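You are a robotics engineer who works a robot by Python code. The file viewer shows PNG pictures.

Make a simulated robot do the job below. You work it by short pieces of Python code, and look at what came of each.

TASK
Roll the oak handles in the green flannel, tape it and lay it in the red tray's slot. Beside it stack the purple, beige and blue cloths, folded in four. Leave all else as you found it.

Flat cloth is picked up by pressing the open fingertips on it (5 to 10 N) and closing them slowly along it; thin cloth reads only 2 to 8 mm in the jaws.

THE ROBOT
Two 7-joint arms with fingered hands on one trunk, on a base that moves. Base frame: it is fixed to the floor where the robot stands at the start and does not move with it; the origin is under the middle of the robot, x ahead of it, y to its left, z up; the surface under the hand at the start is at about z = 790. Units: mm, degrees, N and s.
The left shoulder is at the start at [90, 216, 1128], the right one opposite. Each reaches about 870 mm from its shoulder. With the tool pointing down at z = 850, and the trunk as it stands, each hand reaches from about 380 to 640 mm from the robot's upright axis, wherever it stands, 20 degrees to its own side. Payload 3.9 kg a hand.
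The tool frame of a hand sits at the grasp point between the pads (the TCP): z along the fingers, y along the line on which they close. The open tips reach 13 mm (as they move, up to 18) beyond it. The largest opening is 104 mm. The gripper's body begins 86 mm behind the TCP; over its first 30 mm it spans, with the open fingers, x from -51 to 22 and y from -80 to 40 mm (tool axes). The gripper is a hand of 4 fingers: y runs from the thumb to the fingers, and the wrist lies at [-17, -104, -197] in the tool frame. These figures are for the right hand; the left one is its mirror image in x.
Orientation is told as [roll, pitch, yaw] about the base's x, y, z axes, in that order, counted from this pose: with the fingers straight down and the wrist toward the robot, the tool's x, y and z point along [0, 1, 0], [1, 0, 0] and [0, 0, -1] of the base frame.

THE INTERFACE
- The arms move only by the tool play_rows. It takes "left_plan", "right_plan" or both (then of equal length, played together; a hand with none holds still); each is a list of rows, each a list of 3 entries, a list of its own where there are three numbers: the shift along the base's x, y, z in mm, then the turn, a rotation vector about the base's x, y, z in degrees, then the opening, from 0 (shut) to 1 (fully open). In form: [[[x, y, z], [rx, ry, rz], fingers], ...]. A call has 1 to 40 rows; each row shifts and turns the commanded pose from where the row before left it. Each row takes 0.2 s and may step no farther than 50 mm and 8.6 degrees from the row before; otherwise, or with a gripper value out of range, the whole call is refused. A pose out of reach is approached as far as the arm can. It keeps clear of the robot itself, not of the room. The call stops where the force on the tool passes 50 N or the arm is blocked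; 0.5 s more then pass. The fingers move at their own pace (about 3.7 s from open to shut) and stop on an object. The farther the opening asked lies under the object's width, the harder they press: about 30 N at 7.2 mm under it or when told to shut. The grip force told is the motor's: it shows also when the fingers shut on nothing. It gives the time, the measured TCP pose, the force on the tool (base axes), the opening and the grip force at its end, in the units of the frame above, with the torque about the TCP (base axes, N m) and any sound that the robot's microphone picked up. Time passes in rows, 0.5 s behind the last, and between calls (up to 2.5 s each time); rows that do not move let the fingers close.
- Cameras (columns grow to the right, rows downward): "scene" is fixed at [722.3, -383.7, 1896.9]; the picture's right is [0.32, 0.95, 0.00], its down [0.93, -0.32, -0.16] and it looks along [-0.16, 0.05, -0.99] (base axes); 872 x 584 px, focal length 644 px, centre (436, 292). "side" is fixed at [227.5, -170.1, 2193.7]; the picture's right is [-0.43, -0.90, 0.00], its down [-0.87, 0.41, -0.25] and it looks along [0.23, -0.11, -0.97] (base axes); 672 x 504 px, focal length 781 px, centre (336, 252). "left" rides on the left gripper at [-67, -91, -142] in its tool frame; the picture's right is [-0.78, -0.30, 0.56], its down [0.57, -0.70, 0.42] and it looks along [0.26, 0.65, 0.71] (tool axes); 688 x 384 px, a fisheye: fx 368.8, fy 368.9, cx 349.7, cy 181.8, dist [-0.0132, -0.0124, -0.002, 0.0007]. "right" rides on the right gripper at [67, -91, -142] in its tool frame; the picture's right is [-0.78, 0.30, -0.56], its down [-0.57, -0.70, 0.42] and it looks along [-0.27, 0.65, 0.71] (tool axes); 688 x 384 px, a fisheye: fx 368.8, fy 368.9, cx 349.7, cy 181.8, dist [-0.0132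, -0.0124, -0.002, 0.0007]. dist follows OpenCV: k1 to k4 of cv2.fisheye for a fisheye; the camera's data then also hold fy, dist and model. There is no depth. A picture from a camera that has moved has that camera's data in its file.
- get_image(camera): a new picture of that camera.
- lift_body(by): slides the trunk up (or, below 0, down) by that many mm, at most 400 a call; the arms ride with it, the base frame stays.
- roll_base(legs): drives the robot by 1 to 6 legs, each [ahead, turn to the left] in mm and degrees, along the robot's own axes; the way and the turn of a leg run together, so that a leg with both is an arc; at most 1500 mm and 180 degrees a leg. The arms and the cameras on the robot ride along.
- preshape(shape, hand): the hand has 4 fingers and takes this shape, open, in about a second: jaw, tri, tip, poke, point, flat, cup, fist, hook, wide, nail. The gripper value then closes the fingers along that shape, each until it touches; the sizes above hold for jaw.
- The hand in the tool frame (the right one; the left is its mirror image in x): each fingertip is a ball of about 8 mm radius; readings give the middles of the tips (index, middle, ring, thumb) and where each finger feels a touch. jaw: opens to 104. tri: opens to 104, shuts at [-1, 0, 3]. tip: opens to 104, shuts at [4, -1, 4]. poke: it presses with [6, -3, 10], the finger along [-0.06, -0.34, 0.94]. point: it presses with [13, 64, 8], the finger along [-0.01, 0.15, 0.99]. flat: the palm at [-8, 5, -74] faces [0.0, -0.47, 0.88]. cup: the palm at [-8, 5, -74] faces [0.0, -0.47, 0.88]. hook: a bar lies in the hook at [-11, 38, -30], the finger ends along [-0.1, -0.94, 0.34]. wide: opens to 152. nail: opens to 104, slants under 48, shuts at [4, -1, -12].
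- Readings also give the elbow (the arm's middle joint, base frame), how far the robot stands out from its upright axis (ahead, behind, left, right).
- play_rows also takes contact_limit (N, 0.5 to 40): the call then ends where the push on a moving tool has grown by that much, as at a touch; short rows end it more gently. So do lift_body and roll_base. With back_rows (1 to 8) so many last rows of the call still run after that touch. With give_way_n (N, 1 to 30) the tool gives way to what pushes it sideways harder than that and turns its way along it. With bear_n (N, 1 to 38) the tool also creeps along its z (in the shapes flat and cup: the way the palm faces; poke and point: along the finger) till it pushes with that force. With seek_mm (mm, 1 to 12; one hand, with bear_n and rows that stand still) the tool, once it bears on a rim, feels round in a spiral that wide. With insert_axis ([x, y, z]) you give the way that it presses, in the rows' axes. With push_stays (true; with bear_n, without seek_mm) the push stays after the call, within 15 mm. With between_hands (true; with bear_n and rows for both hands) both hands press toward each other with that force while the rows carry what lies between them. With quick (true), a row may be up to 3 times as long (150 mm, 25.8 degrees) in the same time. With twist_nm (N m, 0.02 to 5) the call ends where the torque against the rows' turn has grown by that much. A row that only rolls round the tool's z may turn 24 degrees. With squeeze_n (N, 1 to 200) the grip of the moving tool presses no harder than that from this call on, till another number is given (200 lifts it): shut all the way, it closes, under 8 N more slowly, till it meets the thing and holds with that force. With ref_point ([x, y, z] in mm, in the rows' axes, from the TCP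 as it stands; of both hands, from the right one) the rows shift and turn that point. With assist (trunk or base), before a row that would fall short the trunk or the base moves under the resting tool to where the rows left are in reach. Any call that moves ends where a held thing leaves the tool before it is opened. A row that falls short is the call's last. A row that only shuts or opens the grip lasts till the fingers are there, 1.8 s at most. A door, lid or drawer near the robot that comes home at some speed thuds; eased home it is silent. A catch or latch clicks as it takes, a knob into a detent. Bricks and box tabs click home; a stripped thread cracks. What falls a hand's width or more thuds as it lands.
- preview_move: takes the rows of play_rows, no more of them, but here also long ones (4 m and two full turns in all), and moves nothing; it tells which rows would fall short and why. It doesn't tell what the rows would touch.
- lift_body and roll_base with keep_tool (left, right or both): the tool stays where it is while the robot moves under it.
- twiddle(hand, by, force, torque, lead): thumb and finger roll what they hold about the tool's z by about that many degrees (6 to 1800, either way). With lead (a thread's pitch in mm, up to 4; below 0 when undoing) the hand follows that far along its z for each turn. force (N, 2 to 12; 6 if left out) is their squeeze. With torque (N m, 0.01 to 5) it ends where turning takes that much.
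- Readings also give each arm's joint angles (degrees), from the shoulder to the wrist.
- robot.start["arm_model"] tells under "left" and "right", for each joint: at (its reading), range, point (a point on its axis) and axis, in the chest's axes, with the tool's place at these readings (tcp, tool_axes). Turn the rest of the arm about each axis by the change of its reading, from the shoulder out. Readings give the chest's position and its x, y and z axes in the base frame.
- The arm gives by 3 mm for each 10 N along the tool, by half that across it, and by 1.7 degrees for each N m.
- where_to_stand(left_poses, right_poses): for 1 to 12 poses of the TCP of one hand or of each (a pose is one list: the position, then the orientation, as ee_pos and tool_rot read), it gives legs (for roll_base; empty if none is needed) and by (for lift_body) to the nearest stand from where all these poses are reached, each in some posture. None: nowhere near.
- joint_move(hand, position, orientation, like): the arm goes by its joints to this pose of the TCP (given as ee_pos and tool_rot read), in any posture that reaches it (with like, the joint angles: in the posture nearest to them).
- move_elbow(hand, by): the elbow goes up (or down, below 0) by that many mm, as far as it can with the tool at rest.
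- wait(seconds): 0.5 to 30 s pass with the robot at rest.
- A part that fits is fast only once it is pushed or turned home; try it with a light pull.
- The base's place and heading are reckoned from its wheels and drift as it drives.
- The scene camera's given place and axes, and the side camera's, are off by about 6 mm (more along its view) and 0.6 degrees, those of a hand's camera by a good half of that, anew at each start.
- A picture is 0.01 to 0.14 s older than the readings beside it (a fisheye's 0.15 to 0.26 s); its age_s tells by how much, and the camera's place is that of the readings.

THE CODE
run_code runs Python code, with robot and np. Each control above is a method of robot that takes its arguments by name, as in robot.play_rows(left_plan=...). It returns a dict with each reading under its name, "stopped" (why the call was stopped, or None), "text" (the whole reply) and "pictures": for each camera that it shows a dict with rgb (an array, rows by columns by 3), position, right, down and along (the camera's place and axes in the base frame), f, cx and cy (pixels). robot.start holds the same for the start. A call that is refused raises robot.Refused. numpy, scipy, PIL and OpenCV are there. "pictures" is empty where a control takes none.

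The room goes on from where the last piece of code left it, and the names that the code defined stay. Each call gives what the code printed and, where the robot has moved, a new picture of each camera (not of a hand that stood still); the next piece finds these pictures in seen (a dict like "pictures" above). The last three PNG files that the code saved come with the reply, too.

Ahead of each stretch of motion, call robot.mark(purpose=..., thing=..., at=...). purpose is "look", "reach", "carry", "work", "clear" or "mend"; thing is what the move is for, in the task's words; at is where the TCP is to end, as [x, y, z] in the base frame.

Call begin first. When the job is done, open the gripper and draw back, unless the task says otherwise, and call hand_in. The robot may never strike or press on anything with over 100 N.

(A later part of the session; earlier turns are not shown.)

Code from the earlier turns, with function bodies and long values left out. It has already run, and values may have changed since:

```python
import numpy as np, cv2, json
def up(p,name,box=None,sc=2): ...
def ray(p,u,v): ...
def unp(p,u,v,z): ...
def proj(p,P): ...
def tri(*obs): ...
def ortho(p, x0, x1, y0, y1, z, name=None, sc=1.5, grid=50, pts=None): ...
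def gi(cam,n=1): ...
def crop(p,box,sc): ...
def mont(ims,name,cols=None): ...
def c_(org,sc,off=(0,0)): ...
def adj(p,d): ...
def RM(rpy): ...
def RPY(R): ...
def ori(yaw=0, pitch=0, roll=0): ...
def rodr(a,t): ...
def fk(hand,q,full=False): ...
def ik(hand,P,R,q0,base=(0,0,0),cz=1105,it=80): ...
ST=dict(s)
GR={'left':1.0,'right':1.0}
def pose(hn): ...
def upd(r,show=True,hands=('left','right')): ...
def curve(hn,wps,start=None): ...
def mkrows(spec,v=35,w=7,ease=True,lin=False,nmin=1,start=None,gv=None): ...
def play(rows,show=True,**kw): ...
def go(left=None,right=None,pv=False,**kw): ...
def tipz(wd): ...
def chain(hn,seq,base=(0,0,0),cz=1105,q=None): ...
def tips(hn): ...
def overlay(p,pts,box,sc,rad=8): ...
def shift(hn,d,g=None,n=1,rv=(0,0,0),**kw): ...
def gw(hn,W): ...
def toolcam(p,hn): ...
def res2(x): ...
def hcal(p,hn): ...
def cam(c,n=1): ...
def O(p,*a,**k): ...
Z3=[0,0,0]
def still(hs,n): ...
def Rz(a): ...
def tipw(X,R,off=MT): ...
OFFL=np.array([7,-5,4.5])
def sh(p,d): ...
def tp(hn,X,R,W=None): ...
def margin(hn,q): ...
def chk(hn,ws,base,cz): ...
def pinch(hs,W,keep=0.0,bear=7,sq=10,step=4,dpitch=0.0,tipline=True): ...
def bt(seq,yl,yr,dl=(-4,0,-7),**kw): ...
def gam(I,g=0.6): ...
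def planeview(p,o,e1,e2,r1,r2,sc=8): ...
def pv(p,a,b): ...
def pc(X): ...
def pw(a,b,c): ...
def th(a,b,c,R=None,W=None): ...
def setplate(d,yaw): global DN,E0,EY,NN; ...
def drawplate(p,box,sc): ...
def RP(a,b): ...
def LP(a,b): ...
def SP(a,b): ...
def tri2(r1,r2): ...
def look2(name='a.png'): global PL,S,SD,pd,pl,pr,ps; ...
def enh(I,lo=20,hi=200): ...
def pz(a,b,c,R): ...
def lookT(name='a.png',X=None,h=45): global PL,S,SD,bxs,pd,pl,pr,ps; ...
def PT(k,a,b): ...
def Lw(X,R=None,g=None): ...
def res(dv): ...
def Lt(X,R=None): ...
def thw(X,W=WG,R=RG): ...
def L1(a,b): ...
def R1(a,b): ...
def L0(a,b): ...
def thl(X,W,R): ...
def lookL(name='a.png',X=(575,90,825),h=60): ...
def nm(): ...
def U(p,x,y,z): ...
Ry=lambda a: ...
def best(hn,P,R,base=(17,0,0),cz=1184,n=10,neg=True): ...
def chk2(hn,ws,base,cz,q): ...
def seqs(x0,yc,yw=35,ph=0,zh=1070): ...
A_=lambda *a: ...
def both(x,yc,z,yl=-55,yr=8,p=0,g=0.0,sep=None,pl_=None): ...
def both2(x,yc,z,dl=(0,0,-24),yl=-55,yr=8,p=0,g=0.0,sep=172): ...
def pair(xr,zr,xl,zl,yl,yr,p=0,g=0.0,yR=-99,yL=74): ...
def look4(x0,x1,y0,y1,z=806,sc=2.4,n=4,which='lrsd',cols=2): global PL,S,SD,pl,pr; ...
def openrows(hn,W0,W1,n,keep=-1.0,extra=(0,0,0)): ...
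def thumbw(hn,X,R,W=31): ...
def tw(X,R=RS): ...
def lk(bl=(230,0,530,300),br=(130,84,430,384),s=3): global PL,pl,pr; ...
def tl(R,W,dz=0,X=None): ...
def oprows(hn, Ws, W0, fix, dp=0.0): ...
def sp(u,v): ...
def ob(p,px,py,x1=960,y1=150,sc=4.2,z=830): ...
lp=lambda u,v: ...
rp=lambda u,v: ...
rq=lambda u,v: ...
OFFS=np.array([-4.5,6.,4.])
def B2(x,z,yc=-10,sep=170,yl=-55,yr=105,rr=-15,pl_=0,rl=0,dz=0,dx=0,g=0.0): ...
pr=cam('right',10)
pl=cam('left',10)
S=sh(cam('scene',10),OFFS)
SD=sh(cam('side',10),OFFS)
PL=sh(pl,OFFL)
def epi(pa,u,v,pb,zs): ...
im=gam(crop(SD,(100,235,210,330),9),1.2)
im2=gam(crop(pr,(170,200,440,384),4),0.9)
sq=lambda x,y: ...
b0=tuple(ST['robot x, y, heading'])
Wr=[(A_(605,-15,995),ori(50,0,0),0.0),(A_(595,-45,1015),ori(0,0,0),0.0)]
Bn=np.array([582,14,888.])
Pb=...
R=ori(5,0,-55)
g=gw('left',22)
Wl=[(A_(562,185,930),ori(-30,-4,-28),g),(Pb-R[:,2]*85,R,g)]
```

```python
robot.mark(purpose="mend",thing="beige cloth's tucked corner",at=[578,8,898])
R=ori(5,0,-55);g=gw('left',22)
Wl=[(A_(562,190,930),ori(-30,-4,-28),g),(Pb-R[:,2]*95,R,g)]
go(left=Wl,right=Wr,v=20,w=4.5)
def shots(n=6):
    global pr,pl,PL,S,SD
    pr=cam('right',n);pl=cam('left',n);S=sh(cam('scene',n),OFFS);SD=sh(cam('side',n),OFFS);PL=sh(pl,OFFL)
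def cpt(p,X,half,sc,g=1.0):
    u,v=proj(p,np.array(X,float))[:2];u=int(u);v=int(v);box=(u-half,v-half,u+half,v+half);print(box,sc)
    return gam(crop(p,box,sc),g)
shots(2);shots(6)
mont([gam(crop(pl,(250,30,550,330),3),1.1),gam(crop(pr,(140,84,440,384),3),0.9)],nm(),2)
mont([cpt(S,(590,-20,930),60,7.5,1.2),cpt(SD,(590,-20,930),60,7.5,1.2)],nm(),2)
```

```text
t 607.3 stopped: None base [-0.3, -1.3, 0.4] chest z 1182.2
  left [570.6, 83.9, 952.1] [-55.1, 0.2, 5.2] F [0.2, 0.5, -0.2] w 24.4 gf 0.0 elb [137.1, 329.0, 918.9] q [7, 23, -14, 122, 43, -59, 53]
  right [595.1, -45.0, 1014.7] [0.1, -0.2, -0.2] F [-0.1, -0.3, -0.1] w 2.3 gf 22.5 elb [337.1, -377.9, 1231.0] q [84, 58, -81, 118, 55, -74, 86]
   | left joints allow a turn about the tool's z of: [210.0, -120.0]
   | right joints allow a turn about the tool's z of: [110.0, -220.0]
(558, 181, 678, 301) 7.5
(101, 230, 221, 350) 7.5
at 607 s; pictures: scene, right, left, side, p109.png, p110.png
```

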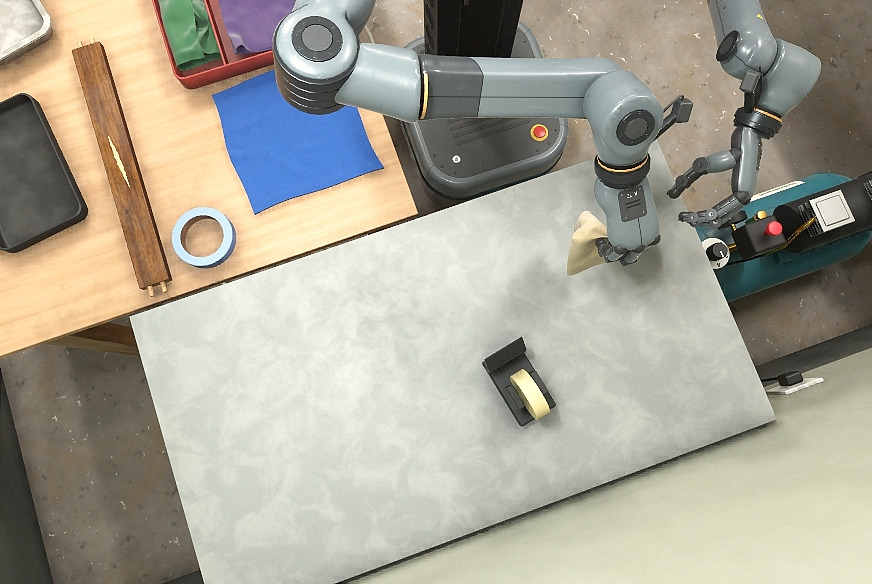

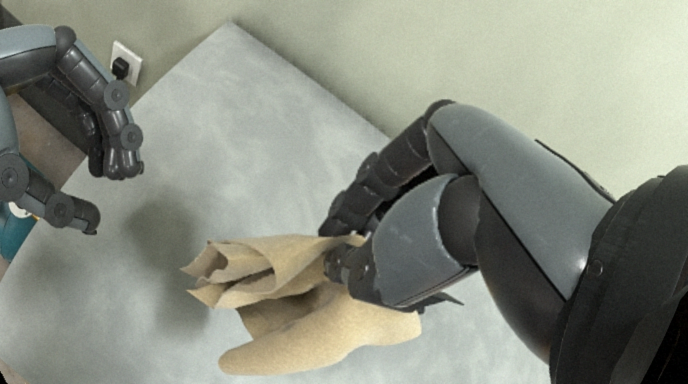

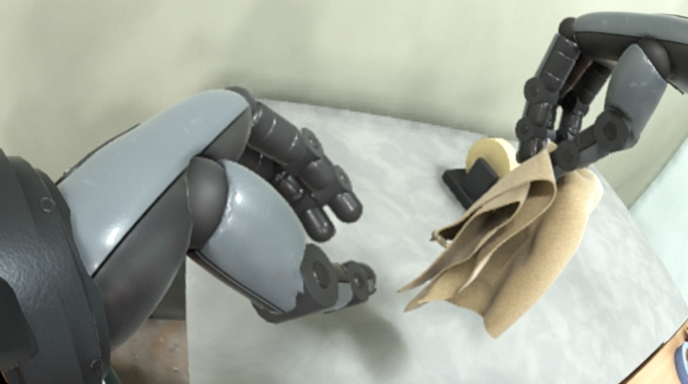

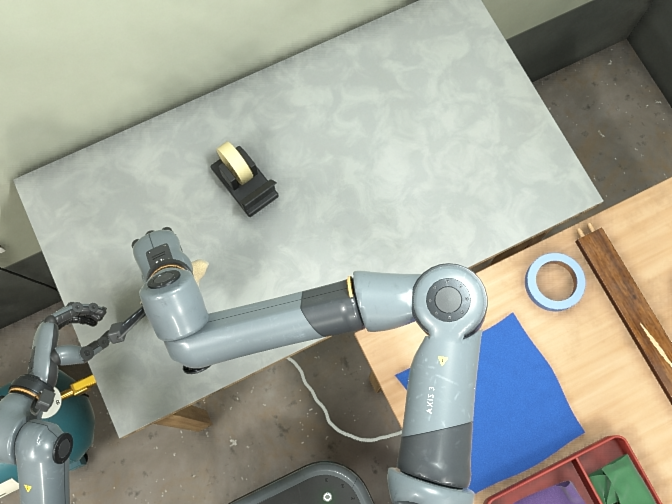

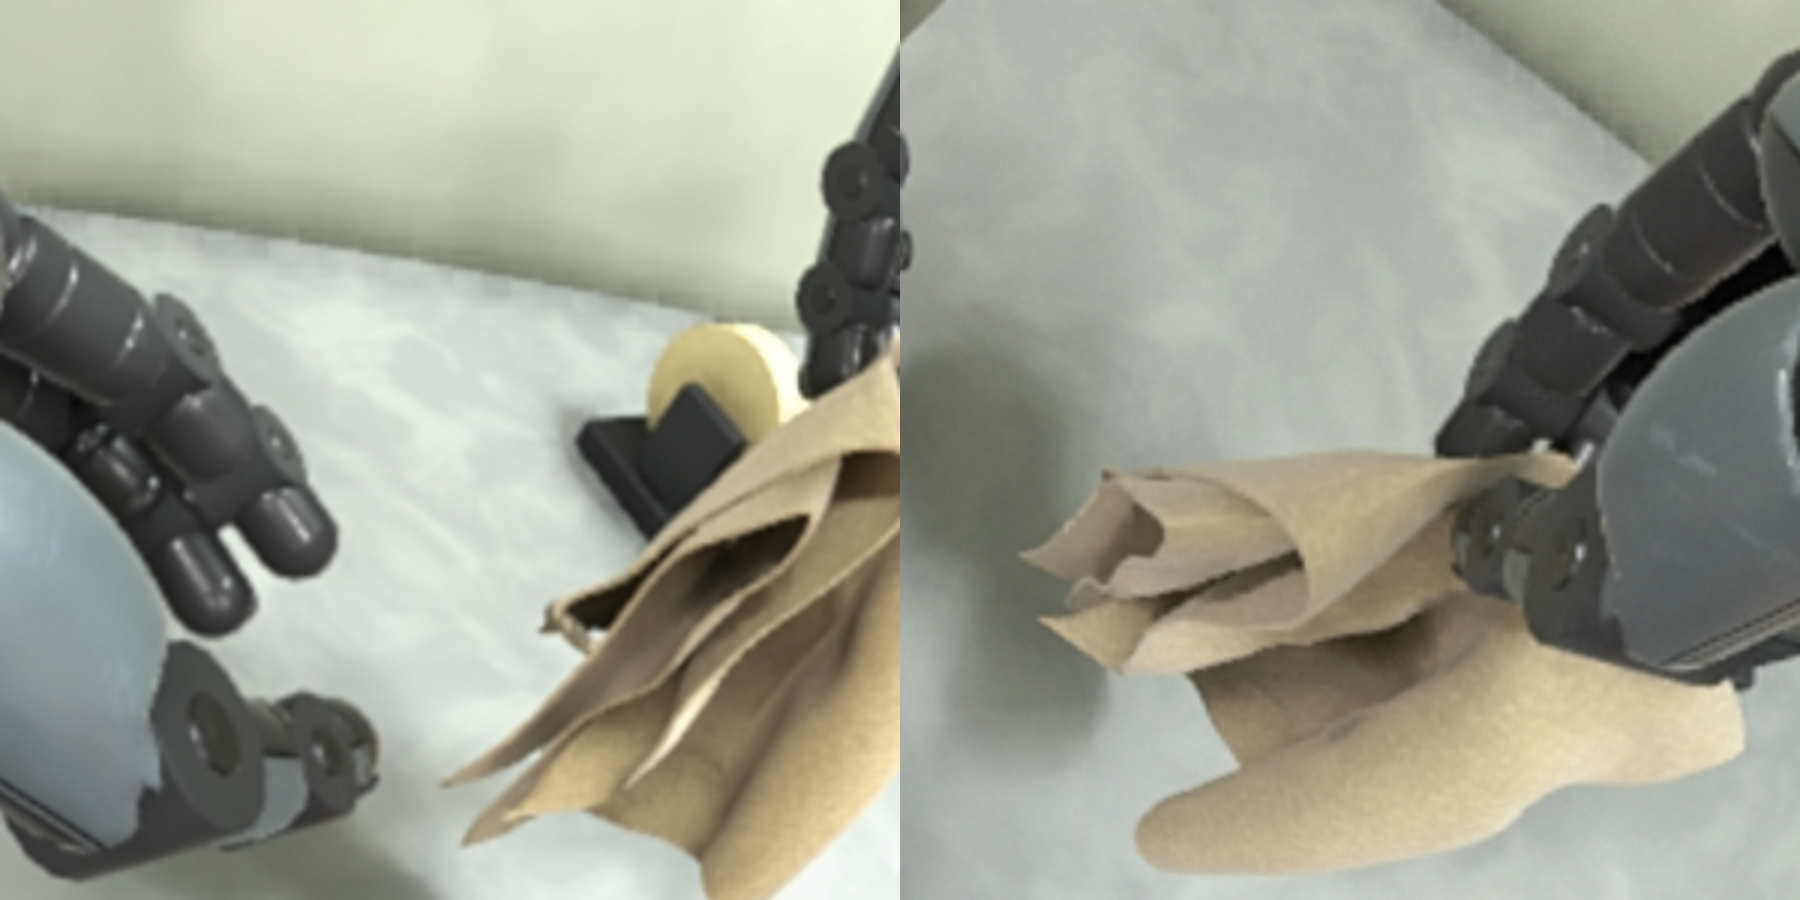

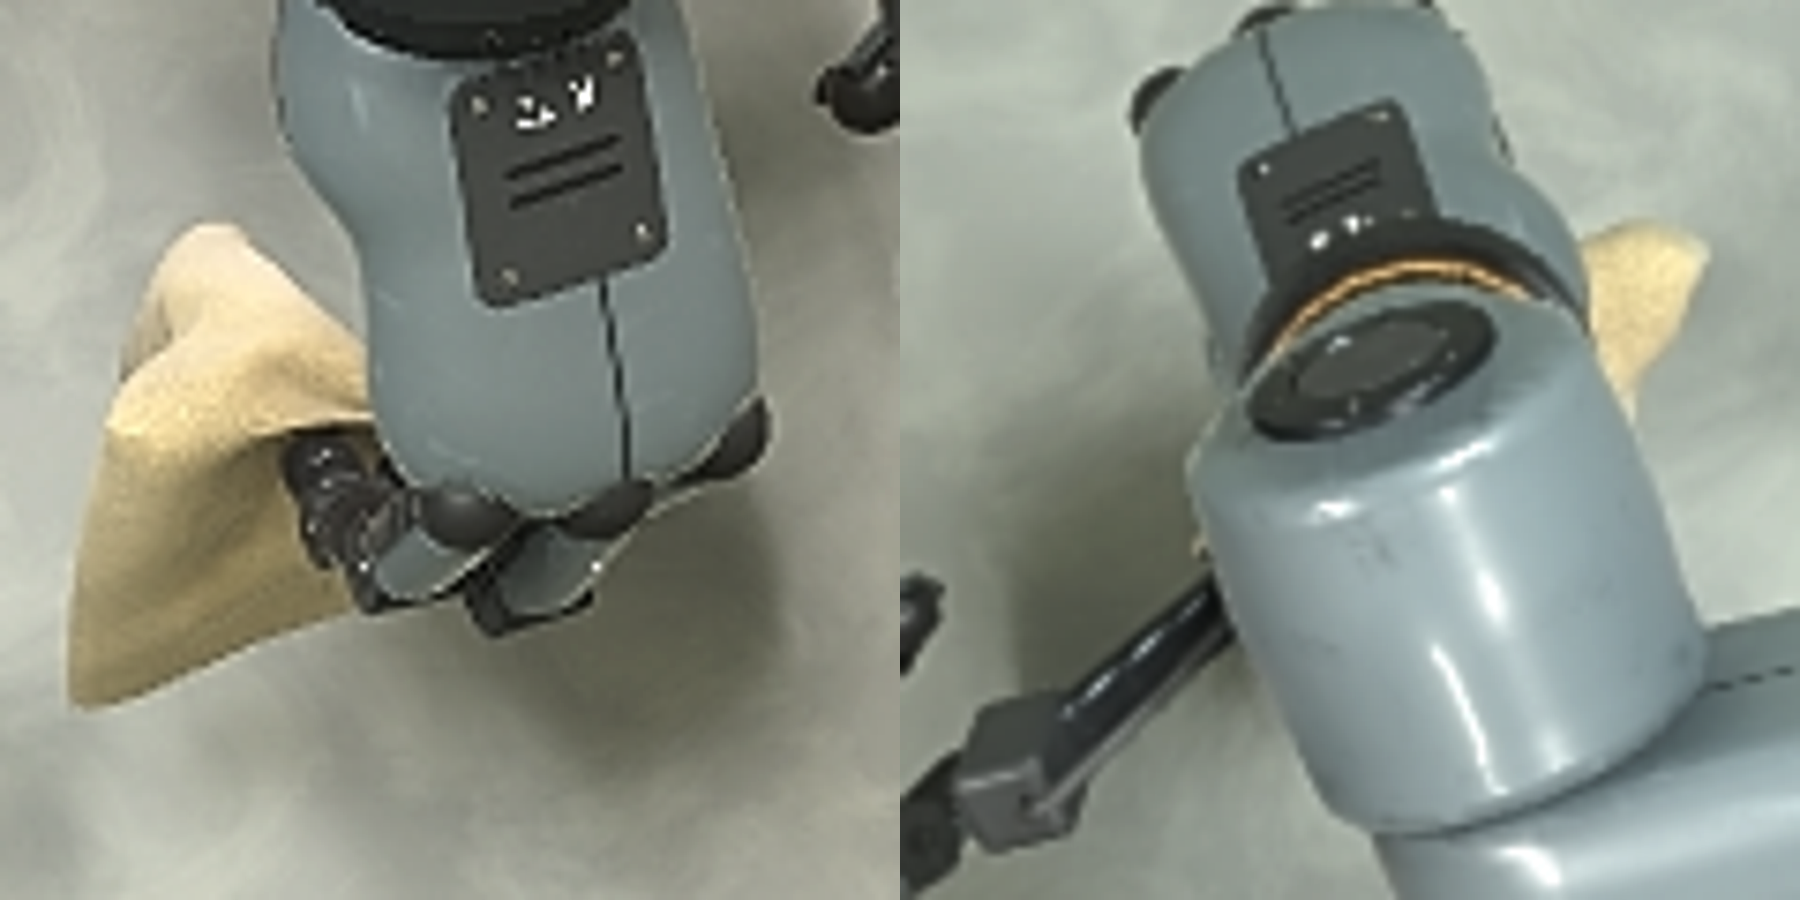

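```python
shots(14)
mont([gam(crop(pl,(385,130,575,340),4.6),0.8),gam(crop(pr,(170,210,310,330),7),0.8)],nm(),2)
```

```text
at 607 s; pictures: p111.png
```

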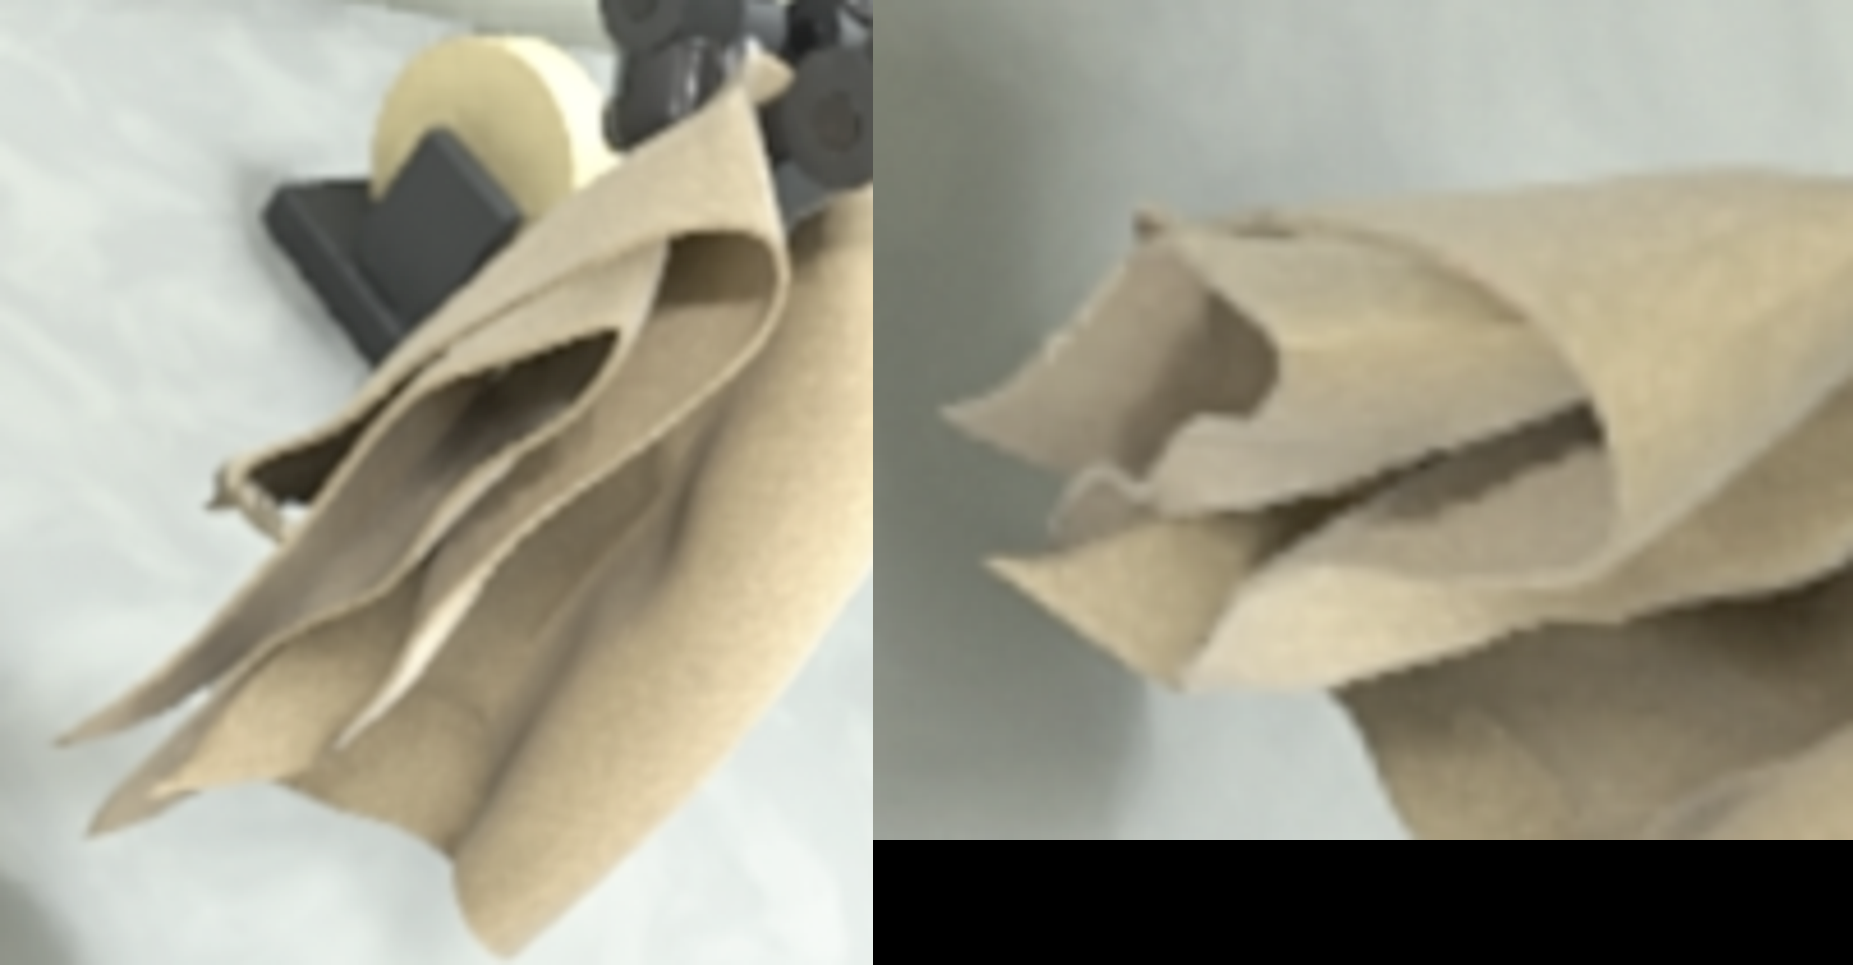

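```python
lq=lambda x,y:(PL,385+x/4.6,130+y/4.6)
rq=lambda x,y:(pr,170+(x-874)/7,210+y/7)
Bt=tri(lq(55,745),rq(943,410));Ct=tri(lq(88,835),rq(1050,525));print('B',Bt,'C',Ct,'D',tri(lq(338,748),rq(988,563)),tri(lq(152,795),rq(1090,470)))
print('Bedge',tri(lq(410,390),rq(1165,245)),tri(lq(190,640),rq(1050,350)),'loop',tri(lq(228,470),rq(1140,212)))
print('Bbottom',tri(lq(200,690),rq(1060,470)))
# left tips as seen by right cam
for t_ in tips('left')+OFFL: print(t_.round(1),proj(pr,t_).round(1))
mont([gam(crop(pr,(40,130,180,260),7),0.6)],nm(),1)
```

```text
B (array([581.9,  17.3, 895.6]), [1.7, 1.7]) C (array([582.6,  -1.4, 867.1]), [1.1, 1.1]) D (array([556.5,   7.2, 940.8]), [1.3, 1.3]) (array([582. ,  -1.5, 887.5]), [4.0, 4.0])
Bedge (array([577.5,  10.9, 981.2]), [1.7, 1.7]) (array([582. ,  11.3, 926.5]), [0.2, 0.2]) loop (array([591.9,  12.4, 948.7]), [1.8, 1.8])
Bbottom (array([577.2,   5.1, 917.1]), [1.8, 1.8])
[597.8  72.9 961.2] [136.4 164.3]
[596.2  83.3 946.1] [121.  168.1]
[595.3  97.8 931.6] [103.6 166.9]
[557.9  75.  955.3] [ 94.2 217.1]
at 607 s; pictures: p112.png
```

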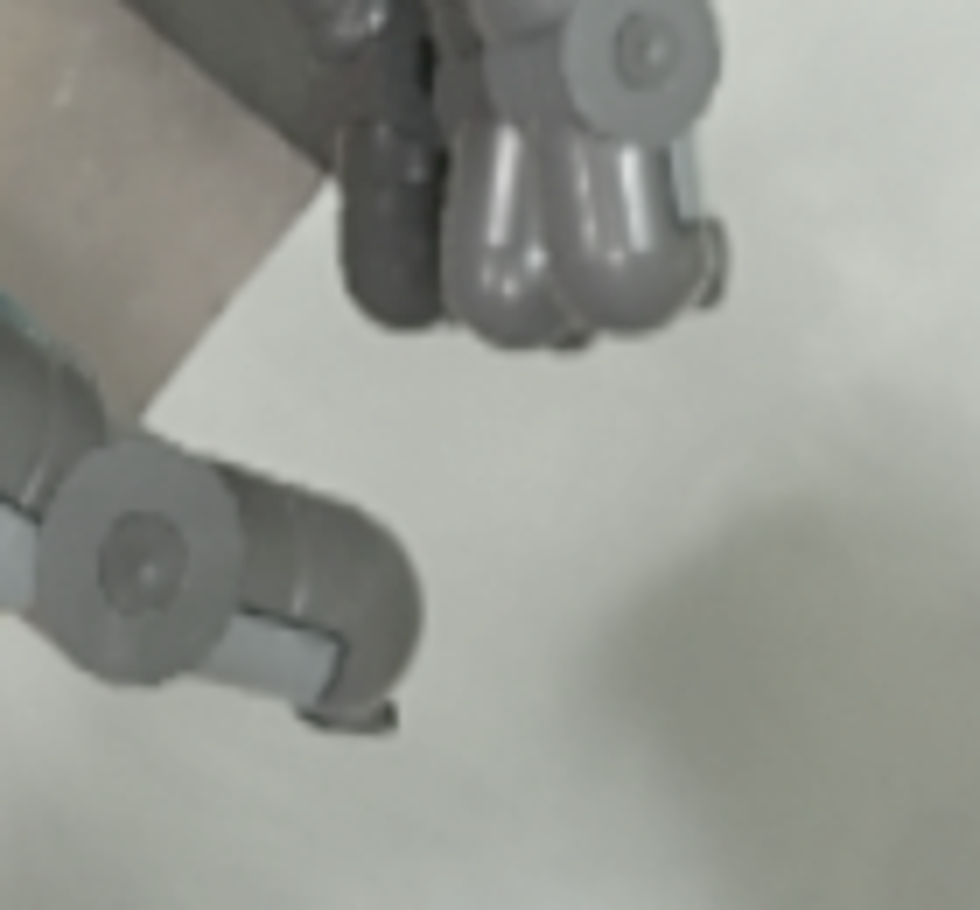

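```python
OFFL=np.array([7,-1.,2.]);PL=sh(pl,OFFL)
Bt=tri(lq(55,745),rq(943,410));print(Bt,tri(lq(190,640),rq(1050,350)),tri(lq(88,835),rq(1050,525)))
Bl=Bt[0]-OFFL
R=ori(0,0,-55);g=gw('left',22)
Pb=Bl+[5,-12,13]-R[:,2]*3
go(left=[(Pb-R[:,2]*32,R,g)],v=14,w=4)
shots(6)
print(Pb,proj(pl,Bl),proj(pl,Pb))
mont([gam(crop(pl,(300,150,490,340),4.6),0.8),gam(crop(pr,(110,180,290,340),5.4),0.8)],nm(),2)
```

```text
(array([584.7,  17.3, 887.2]), [2.1, 2.1]) (array([584.9,  11.1, 918.9]), [0.1, 0.1]) (array([585.5,  -2. , 857.6]), [0.7, 0.7])
t 609.0 stopped: None base [-0.3, -1.3, 0.4] chest z 1182.2
  left [583.0, 35.2, 918.6] [-55.2, 0.0, -0.2] F [0.1, 0.4, 0.0] w 24.4 gf 0.0 elb [158.9, 311.1, 918.1] q [11, 20, -19, 113, 44, -54, 48]
   | left joints allow a turn about the tool's z of: [200.0, -130.0]
[582.7          8.75745613 899.92072931] [353.87356936 286.51800092] [375.09216289 263.41906909]
at 609 s; pictures: scene, left, side, p113.png
```

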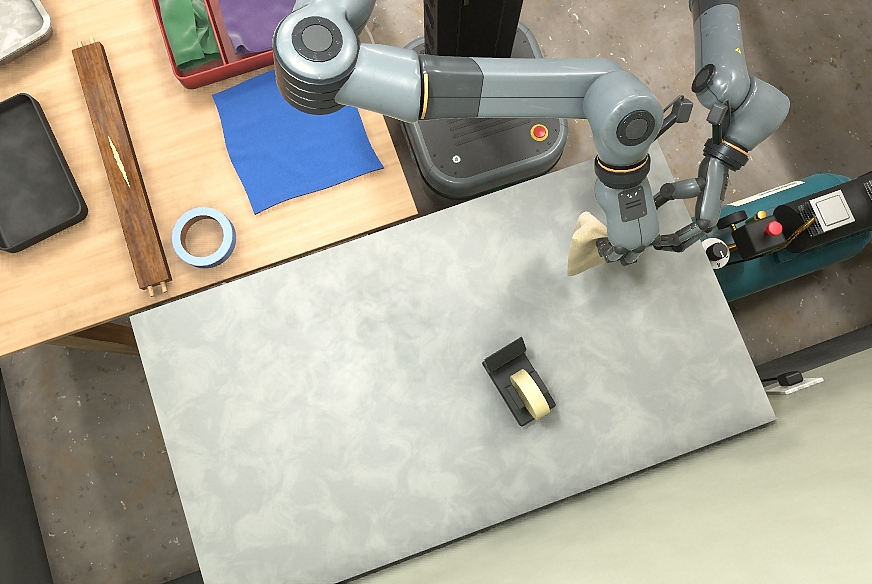

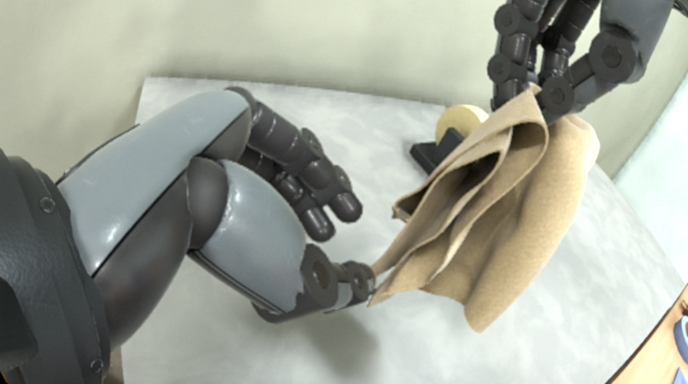

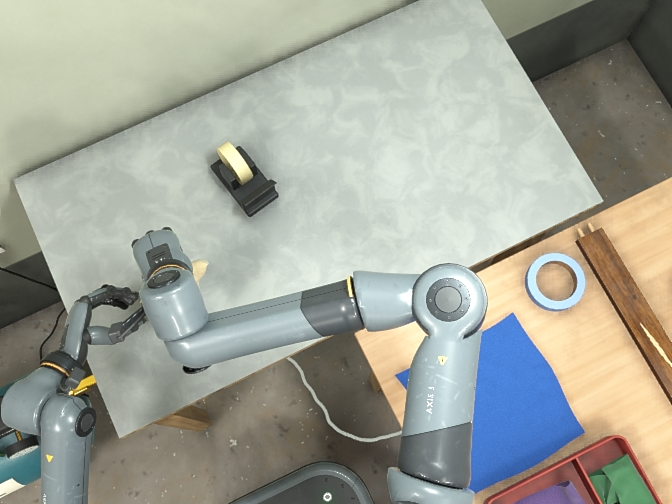

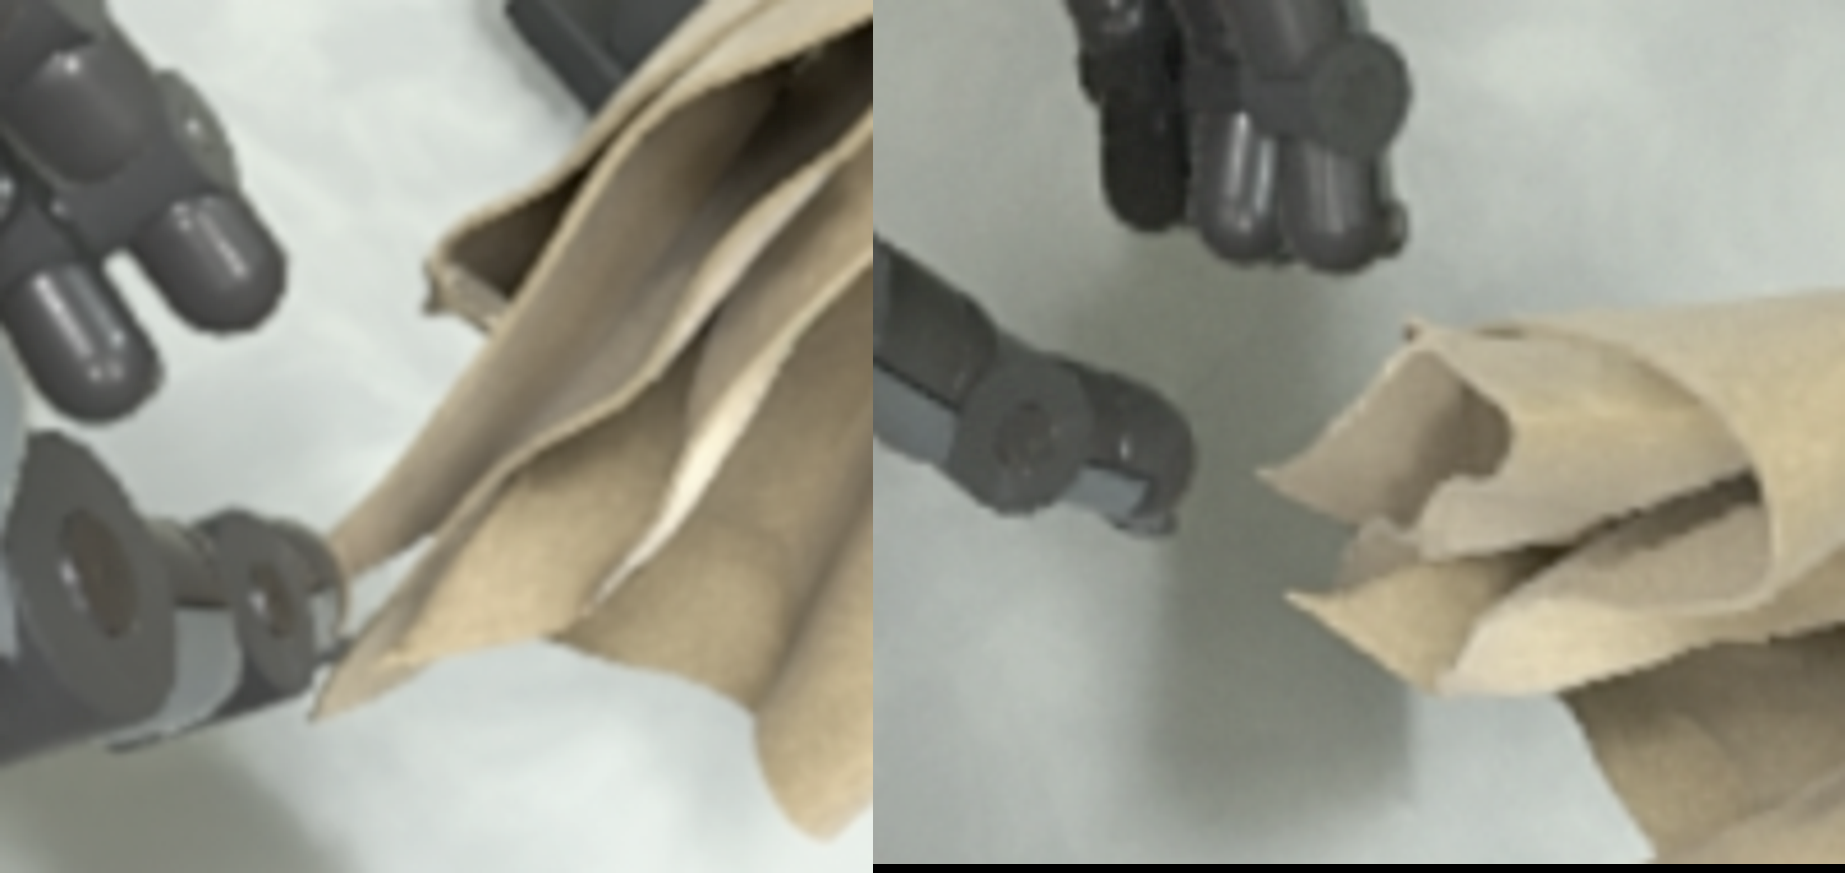

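```python
T=tips('left')
print('thumb',T[3]+OFFL,proj(pr,T[3]+OFFL),(110+(1125-874)/5.4,180+450/5.4))
print('index',T[0]+OFFL,proj(pr,T[0]+OFFL),(110+(1335-874)/5.4,180+218/5.4))
print('tri thumb',tri((pr,156.5,263.3),(PL,*proj(pl,T[3])[:2])),'tri index',tri((pr,195.4,220.4),(PL,*proj(pl,T[0])[:2])))
lq2=lambda x,y:(PL,300+x/4.6,150+y/4.6)
rq2=lambda x,y:(pr,110+(x-874)/5.4,180+y/5.4)
print('C',tri(lq2(312,720),rq2(1340,585)),'D',tri(lq2(582,615),rq2(1286,595)),'loop',tri(lq2(440,255),rq2(1413,326)))
for a in [(340,545),(400,470),(480,360)]:
    best_=min(((tri(lq2(*a),rq2(1258+(1405-1258)*s,472+(345-472)*s+12*np.sin(np.pi*s))),s) for s in np.linspace(0,1,41)),key=lambda t:t[0][1][0]);print(a,best_)
for a in [(352,578),(430,537)]:
    best_=min(((tri(lq2(*a),rq2(1258+(1355-1258)*s,472+(527-472)*s)),s) for s in np.linspace(0,1.3,41)),key=lambda t:t[0][1][0]);print('bottom',a,best_)
```

```text
thumb [569.99275677  32.1598815  919.255331  ] [158.41943721 260.06634908] (156.48148148148147, 263.3333333333333)
index [609.57274017  26.35645592 925.30389824] [196.19034979 216.18179184] (195.37037037037038, 220.37037037037038)
tri thumb (array([568.1,  32.5, 920.5]), [1.1, 1.1]) tri index (array([607.9,  26. , 925.5]), [1.4, 1.4])
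C (array([584.6,  -3.9, 856.9]), [0.0, 0.0]) D (array([558.4,   6.7, 932.6]), [1.7, 1.7]) loop (array([594.1,  11.1, 943.5]), [1.2, 1.2])
(340, 545) ((array([581.9,  14.6, 909.4]), [0.1, 0.1]), np.float64(0.2))
(400, 470) ((array([581.9,  13.2, 923.8]), [0.1, 0.1]), np.float64(0.4))
(480, 360) ((array([582.2,  11.9, 942.2]), [0.0, 0.0]), np.float64(0.675))
bottom (352, 578) ((array([578. ,  14.3, 908.6]), [0.0, 0.0]), np.float64(0.1625))
bottom (430, 537) ((array([574.1,  12. , 922.2]), [0.0, 0.0]), np.float64(0.35750000000000004))
at 609 s; pictures: none, as the robot has not moved
```

```python
P,R=pose('left')
go(left=[(P+R[:,2]*31+[0,0,1],R,GR['left'])],v=7)
shots(6)
mont([gam(crop(pl,(300,150,490,340),4.6),0.8),gam(crop(pr,(110,180,290,340),5.4),0.8)],nm(),2)
```

```text
t 610.6 stopped: None base [-0.3, -1.3, 0.4] chest z 1182.2
  left [583.2, 9.9, 900.8] [-55.2, 0.0, -0.1] F [0.2, 0.5, 0.0] w 24.4 gf 0.0 elb [159.1, 296.1, 913.1] q [11, 17, -22, 110, 40, -52, 48]
   | left joints allow a turn about the tool's z of: [200.0, -130.0]
at 611 s; pictures: scene, left, side, p114.png
```

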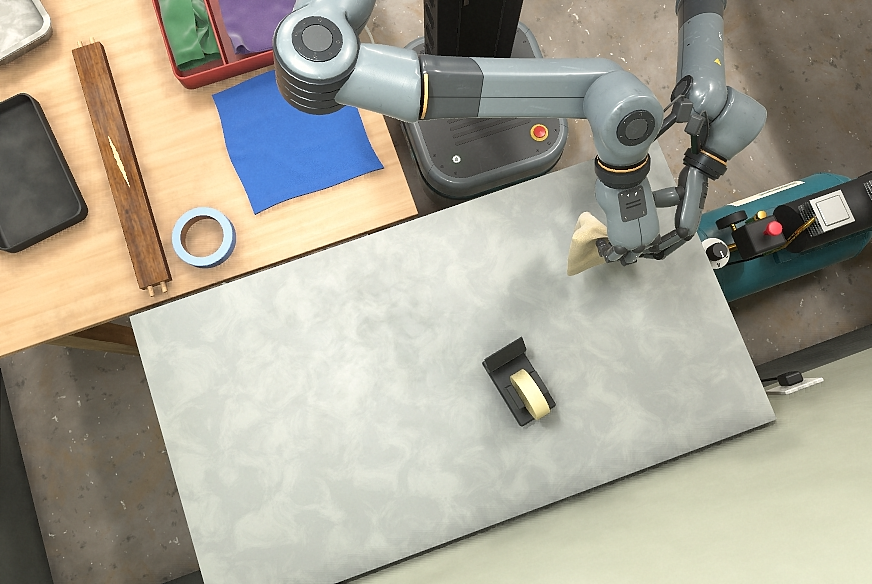

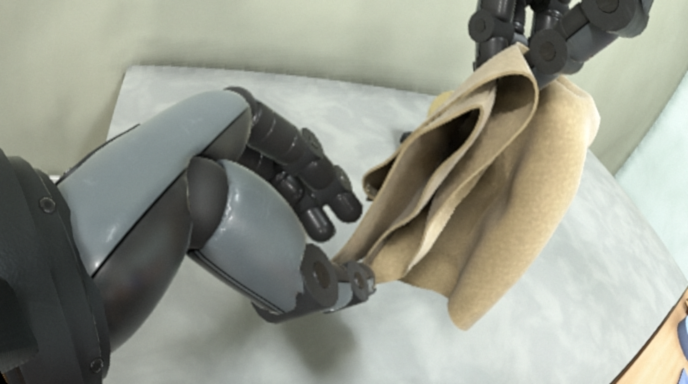

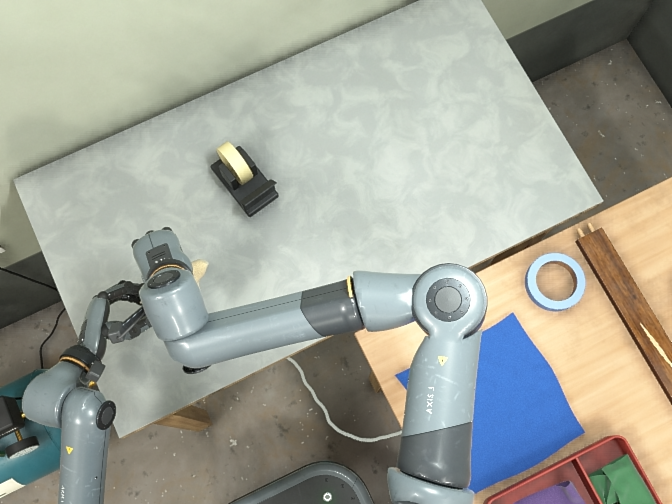

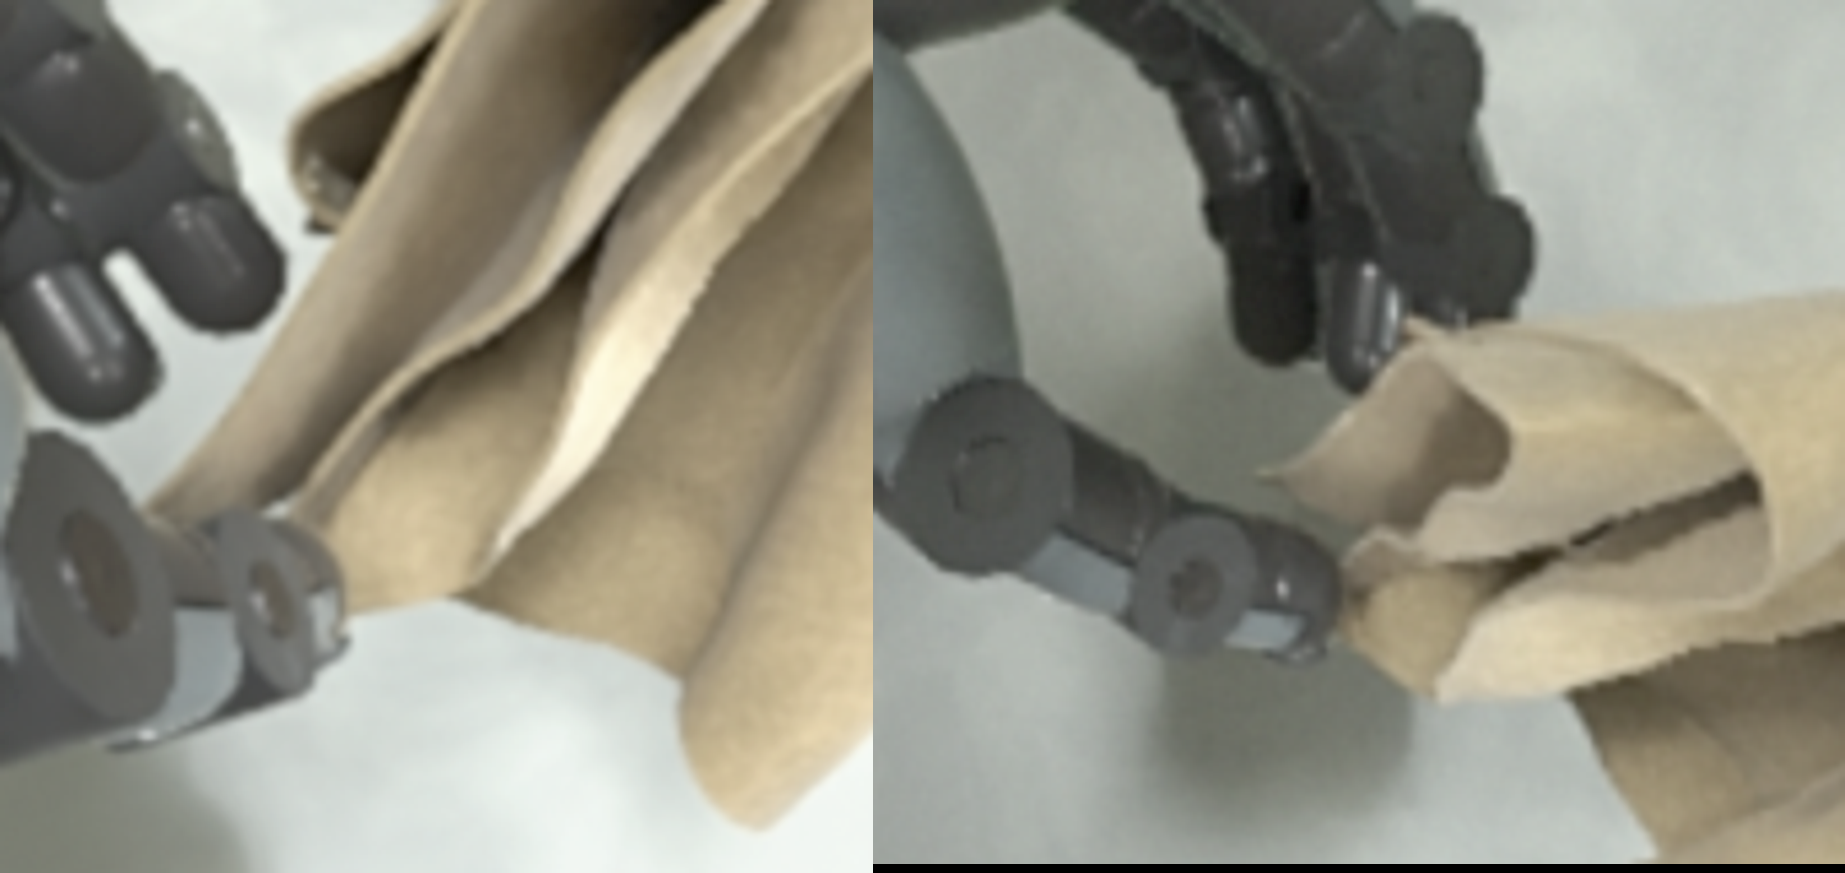

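```python
rows=[[[-1.5,0,0],Z3,gw('left',19)],[[-1.5,0,0],Z3,gw('left',14)]]+[[[-1.2,0,0],Z3,0.0]]*3+[[Z3,Z3,0.0]]*5
play({'left_plan':rows},squeeze_n=22)
shots(6)
mont([gam(crop(pl,(300,150,490,340),4.6),0.8),gam(crop(pr,(110,180,290,340),5.4),0.8)],nm(),2)
```

```text
t 612.8 stopped: None base [-0.3, -1.3, 0.4] chest z 1182.2
  left [577.1, 9.6, 901.2] [-55.2, 0.0, -0.1] F [0.5, 0.2, 0.1] w 0.0 gf 21.7 elb [152.9, 297.0, 912.1] q [10, 17, -23, 112, 40, -52, 49]
   | left_mean force: [0.47, 0.22, 0.07]
   | right_mean force: [-0.18, -0.29, -0.39]
   | left joints allow a turn about the tool's z of: [200.0, -130.0]
at 613 s; pictures: scene, left, side, p115.png
```

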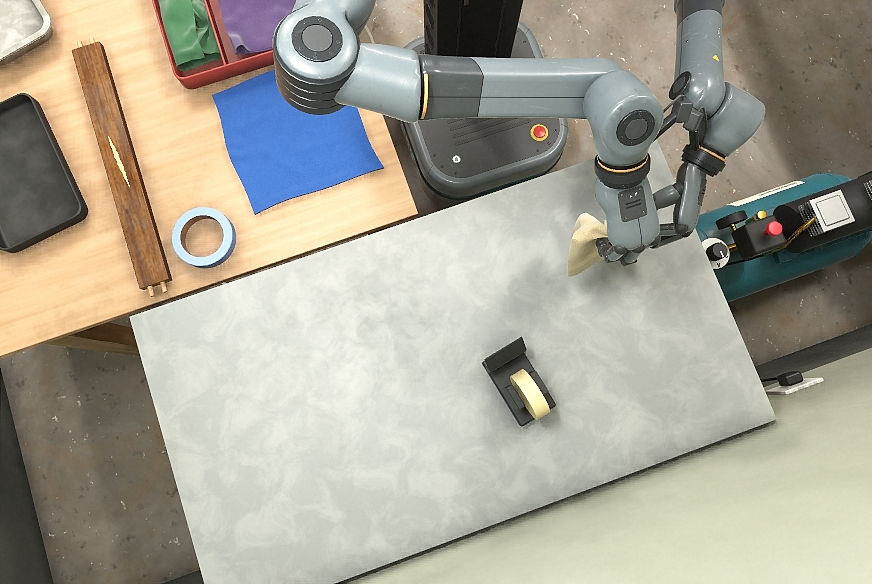

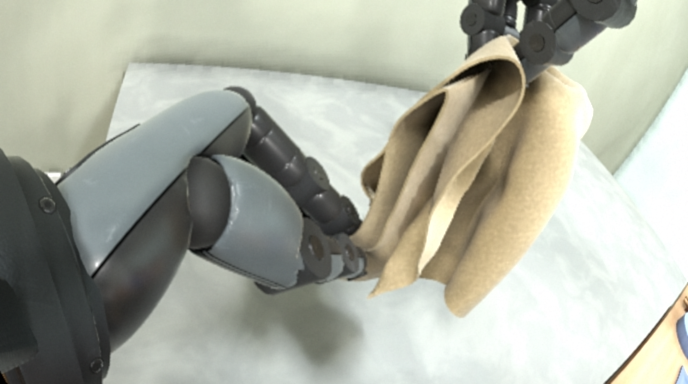

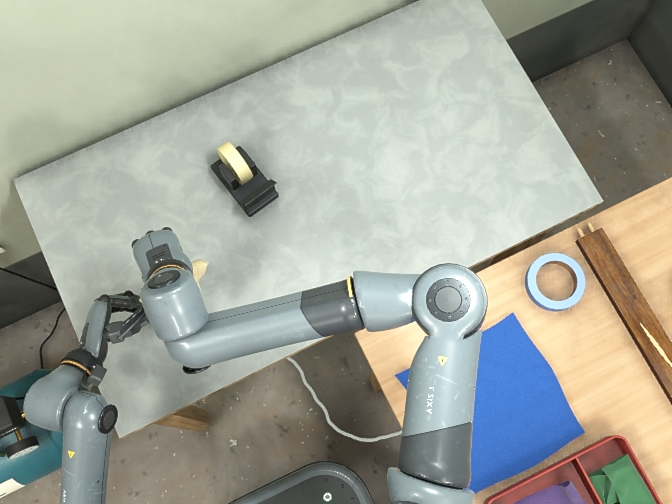

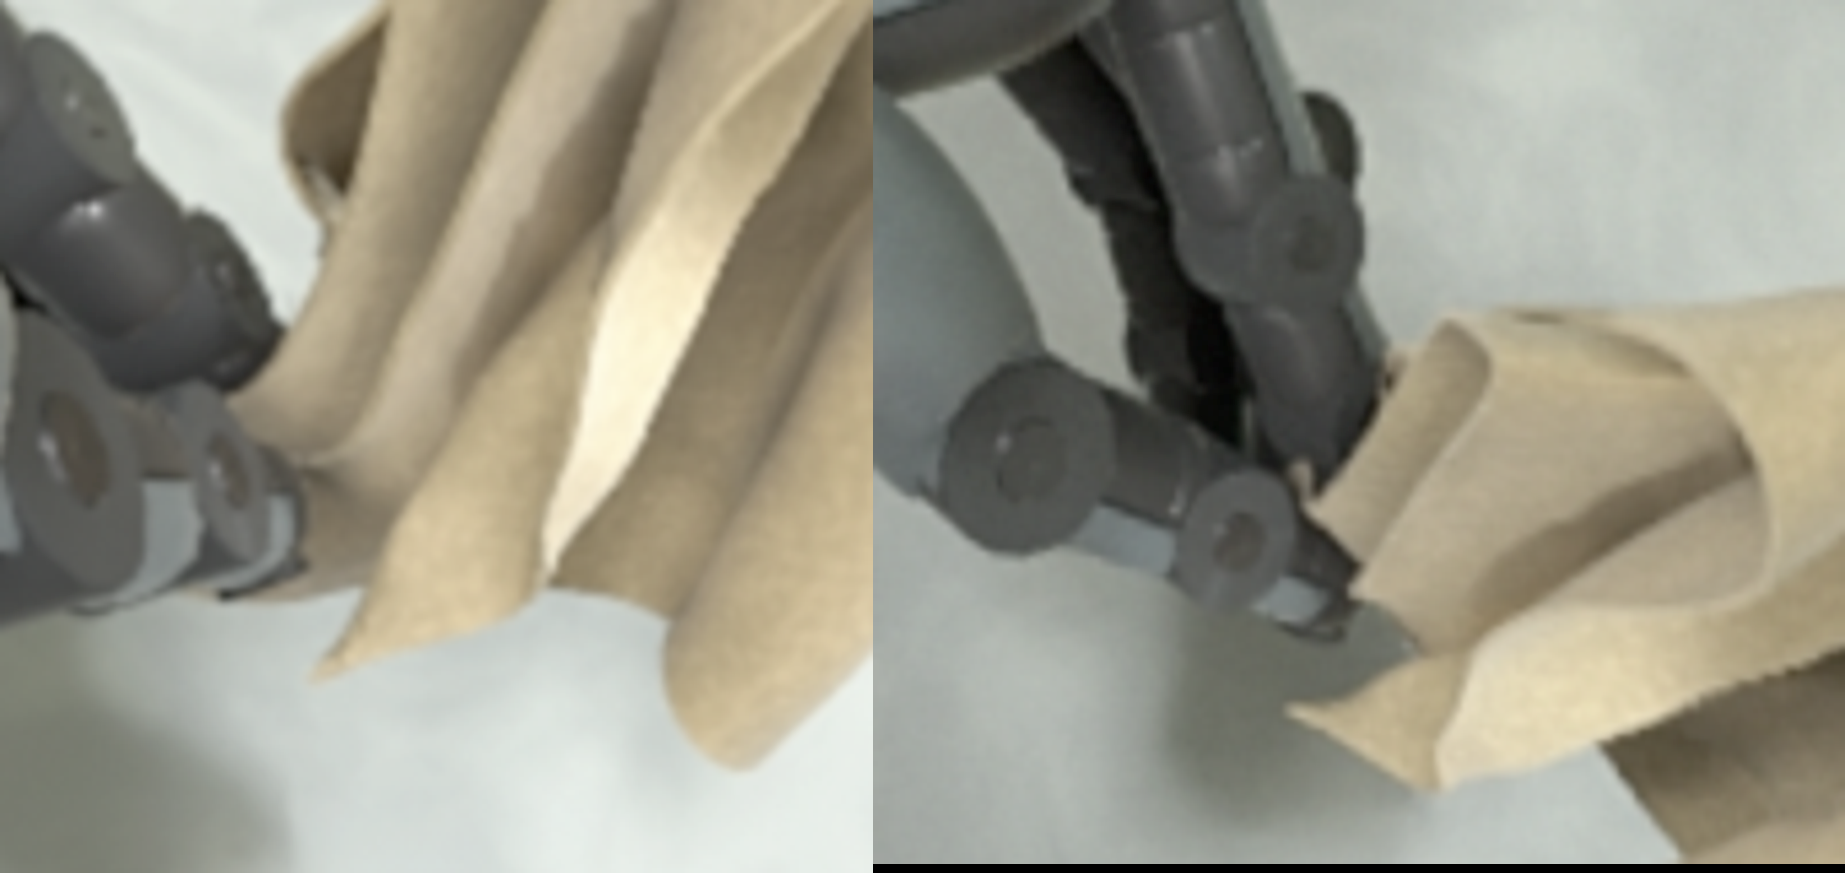

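```python
P,R=pose('left')
go(left=[(P+[0,38,14],ori(0,0,-48),0.0)],v=8)
shots(6)
mont([gam(crop(pl,(300,80,600,384),3),0.8),gam(crop(pr,(80,140,340,384),3.7),0.8)],nm(),2)
```

```text
t 614.7 stopped: None base [-0.3, -1.3, 0.4] chest z 1182.2
  left [577.0, 48.1, 915.3] [-47.7, 0.0, 0.0] F [0.6, -1.2, 1.1] w 0.0 gf 22.0 elb [161.0, 320.0, 921.9] q [12, 22, -20, 115, 39, -59, 50]
   | left joints allow a turn about the tool's z of: [210.0, -130.0]
at 615 s; pictures: scene, left, side, p116.png
```

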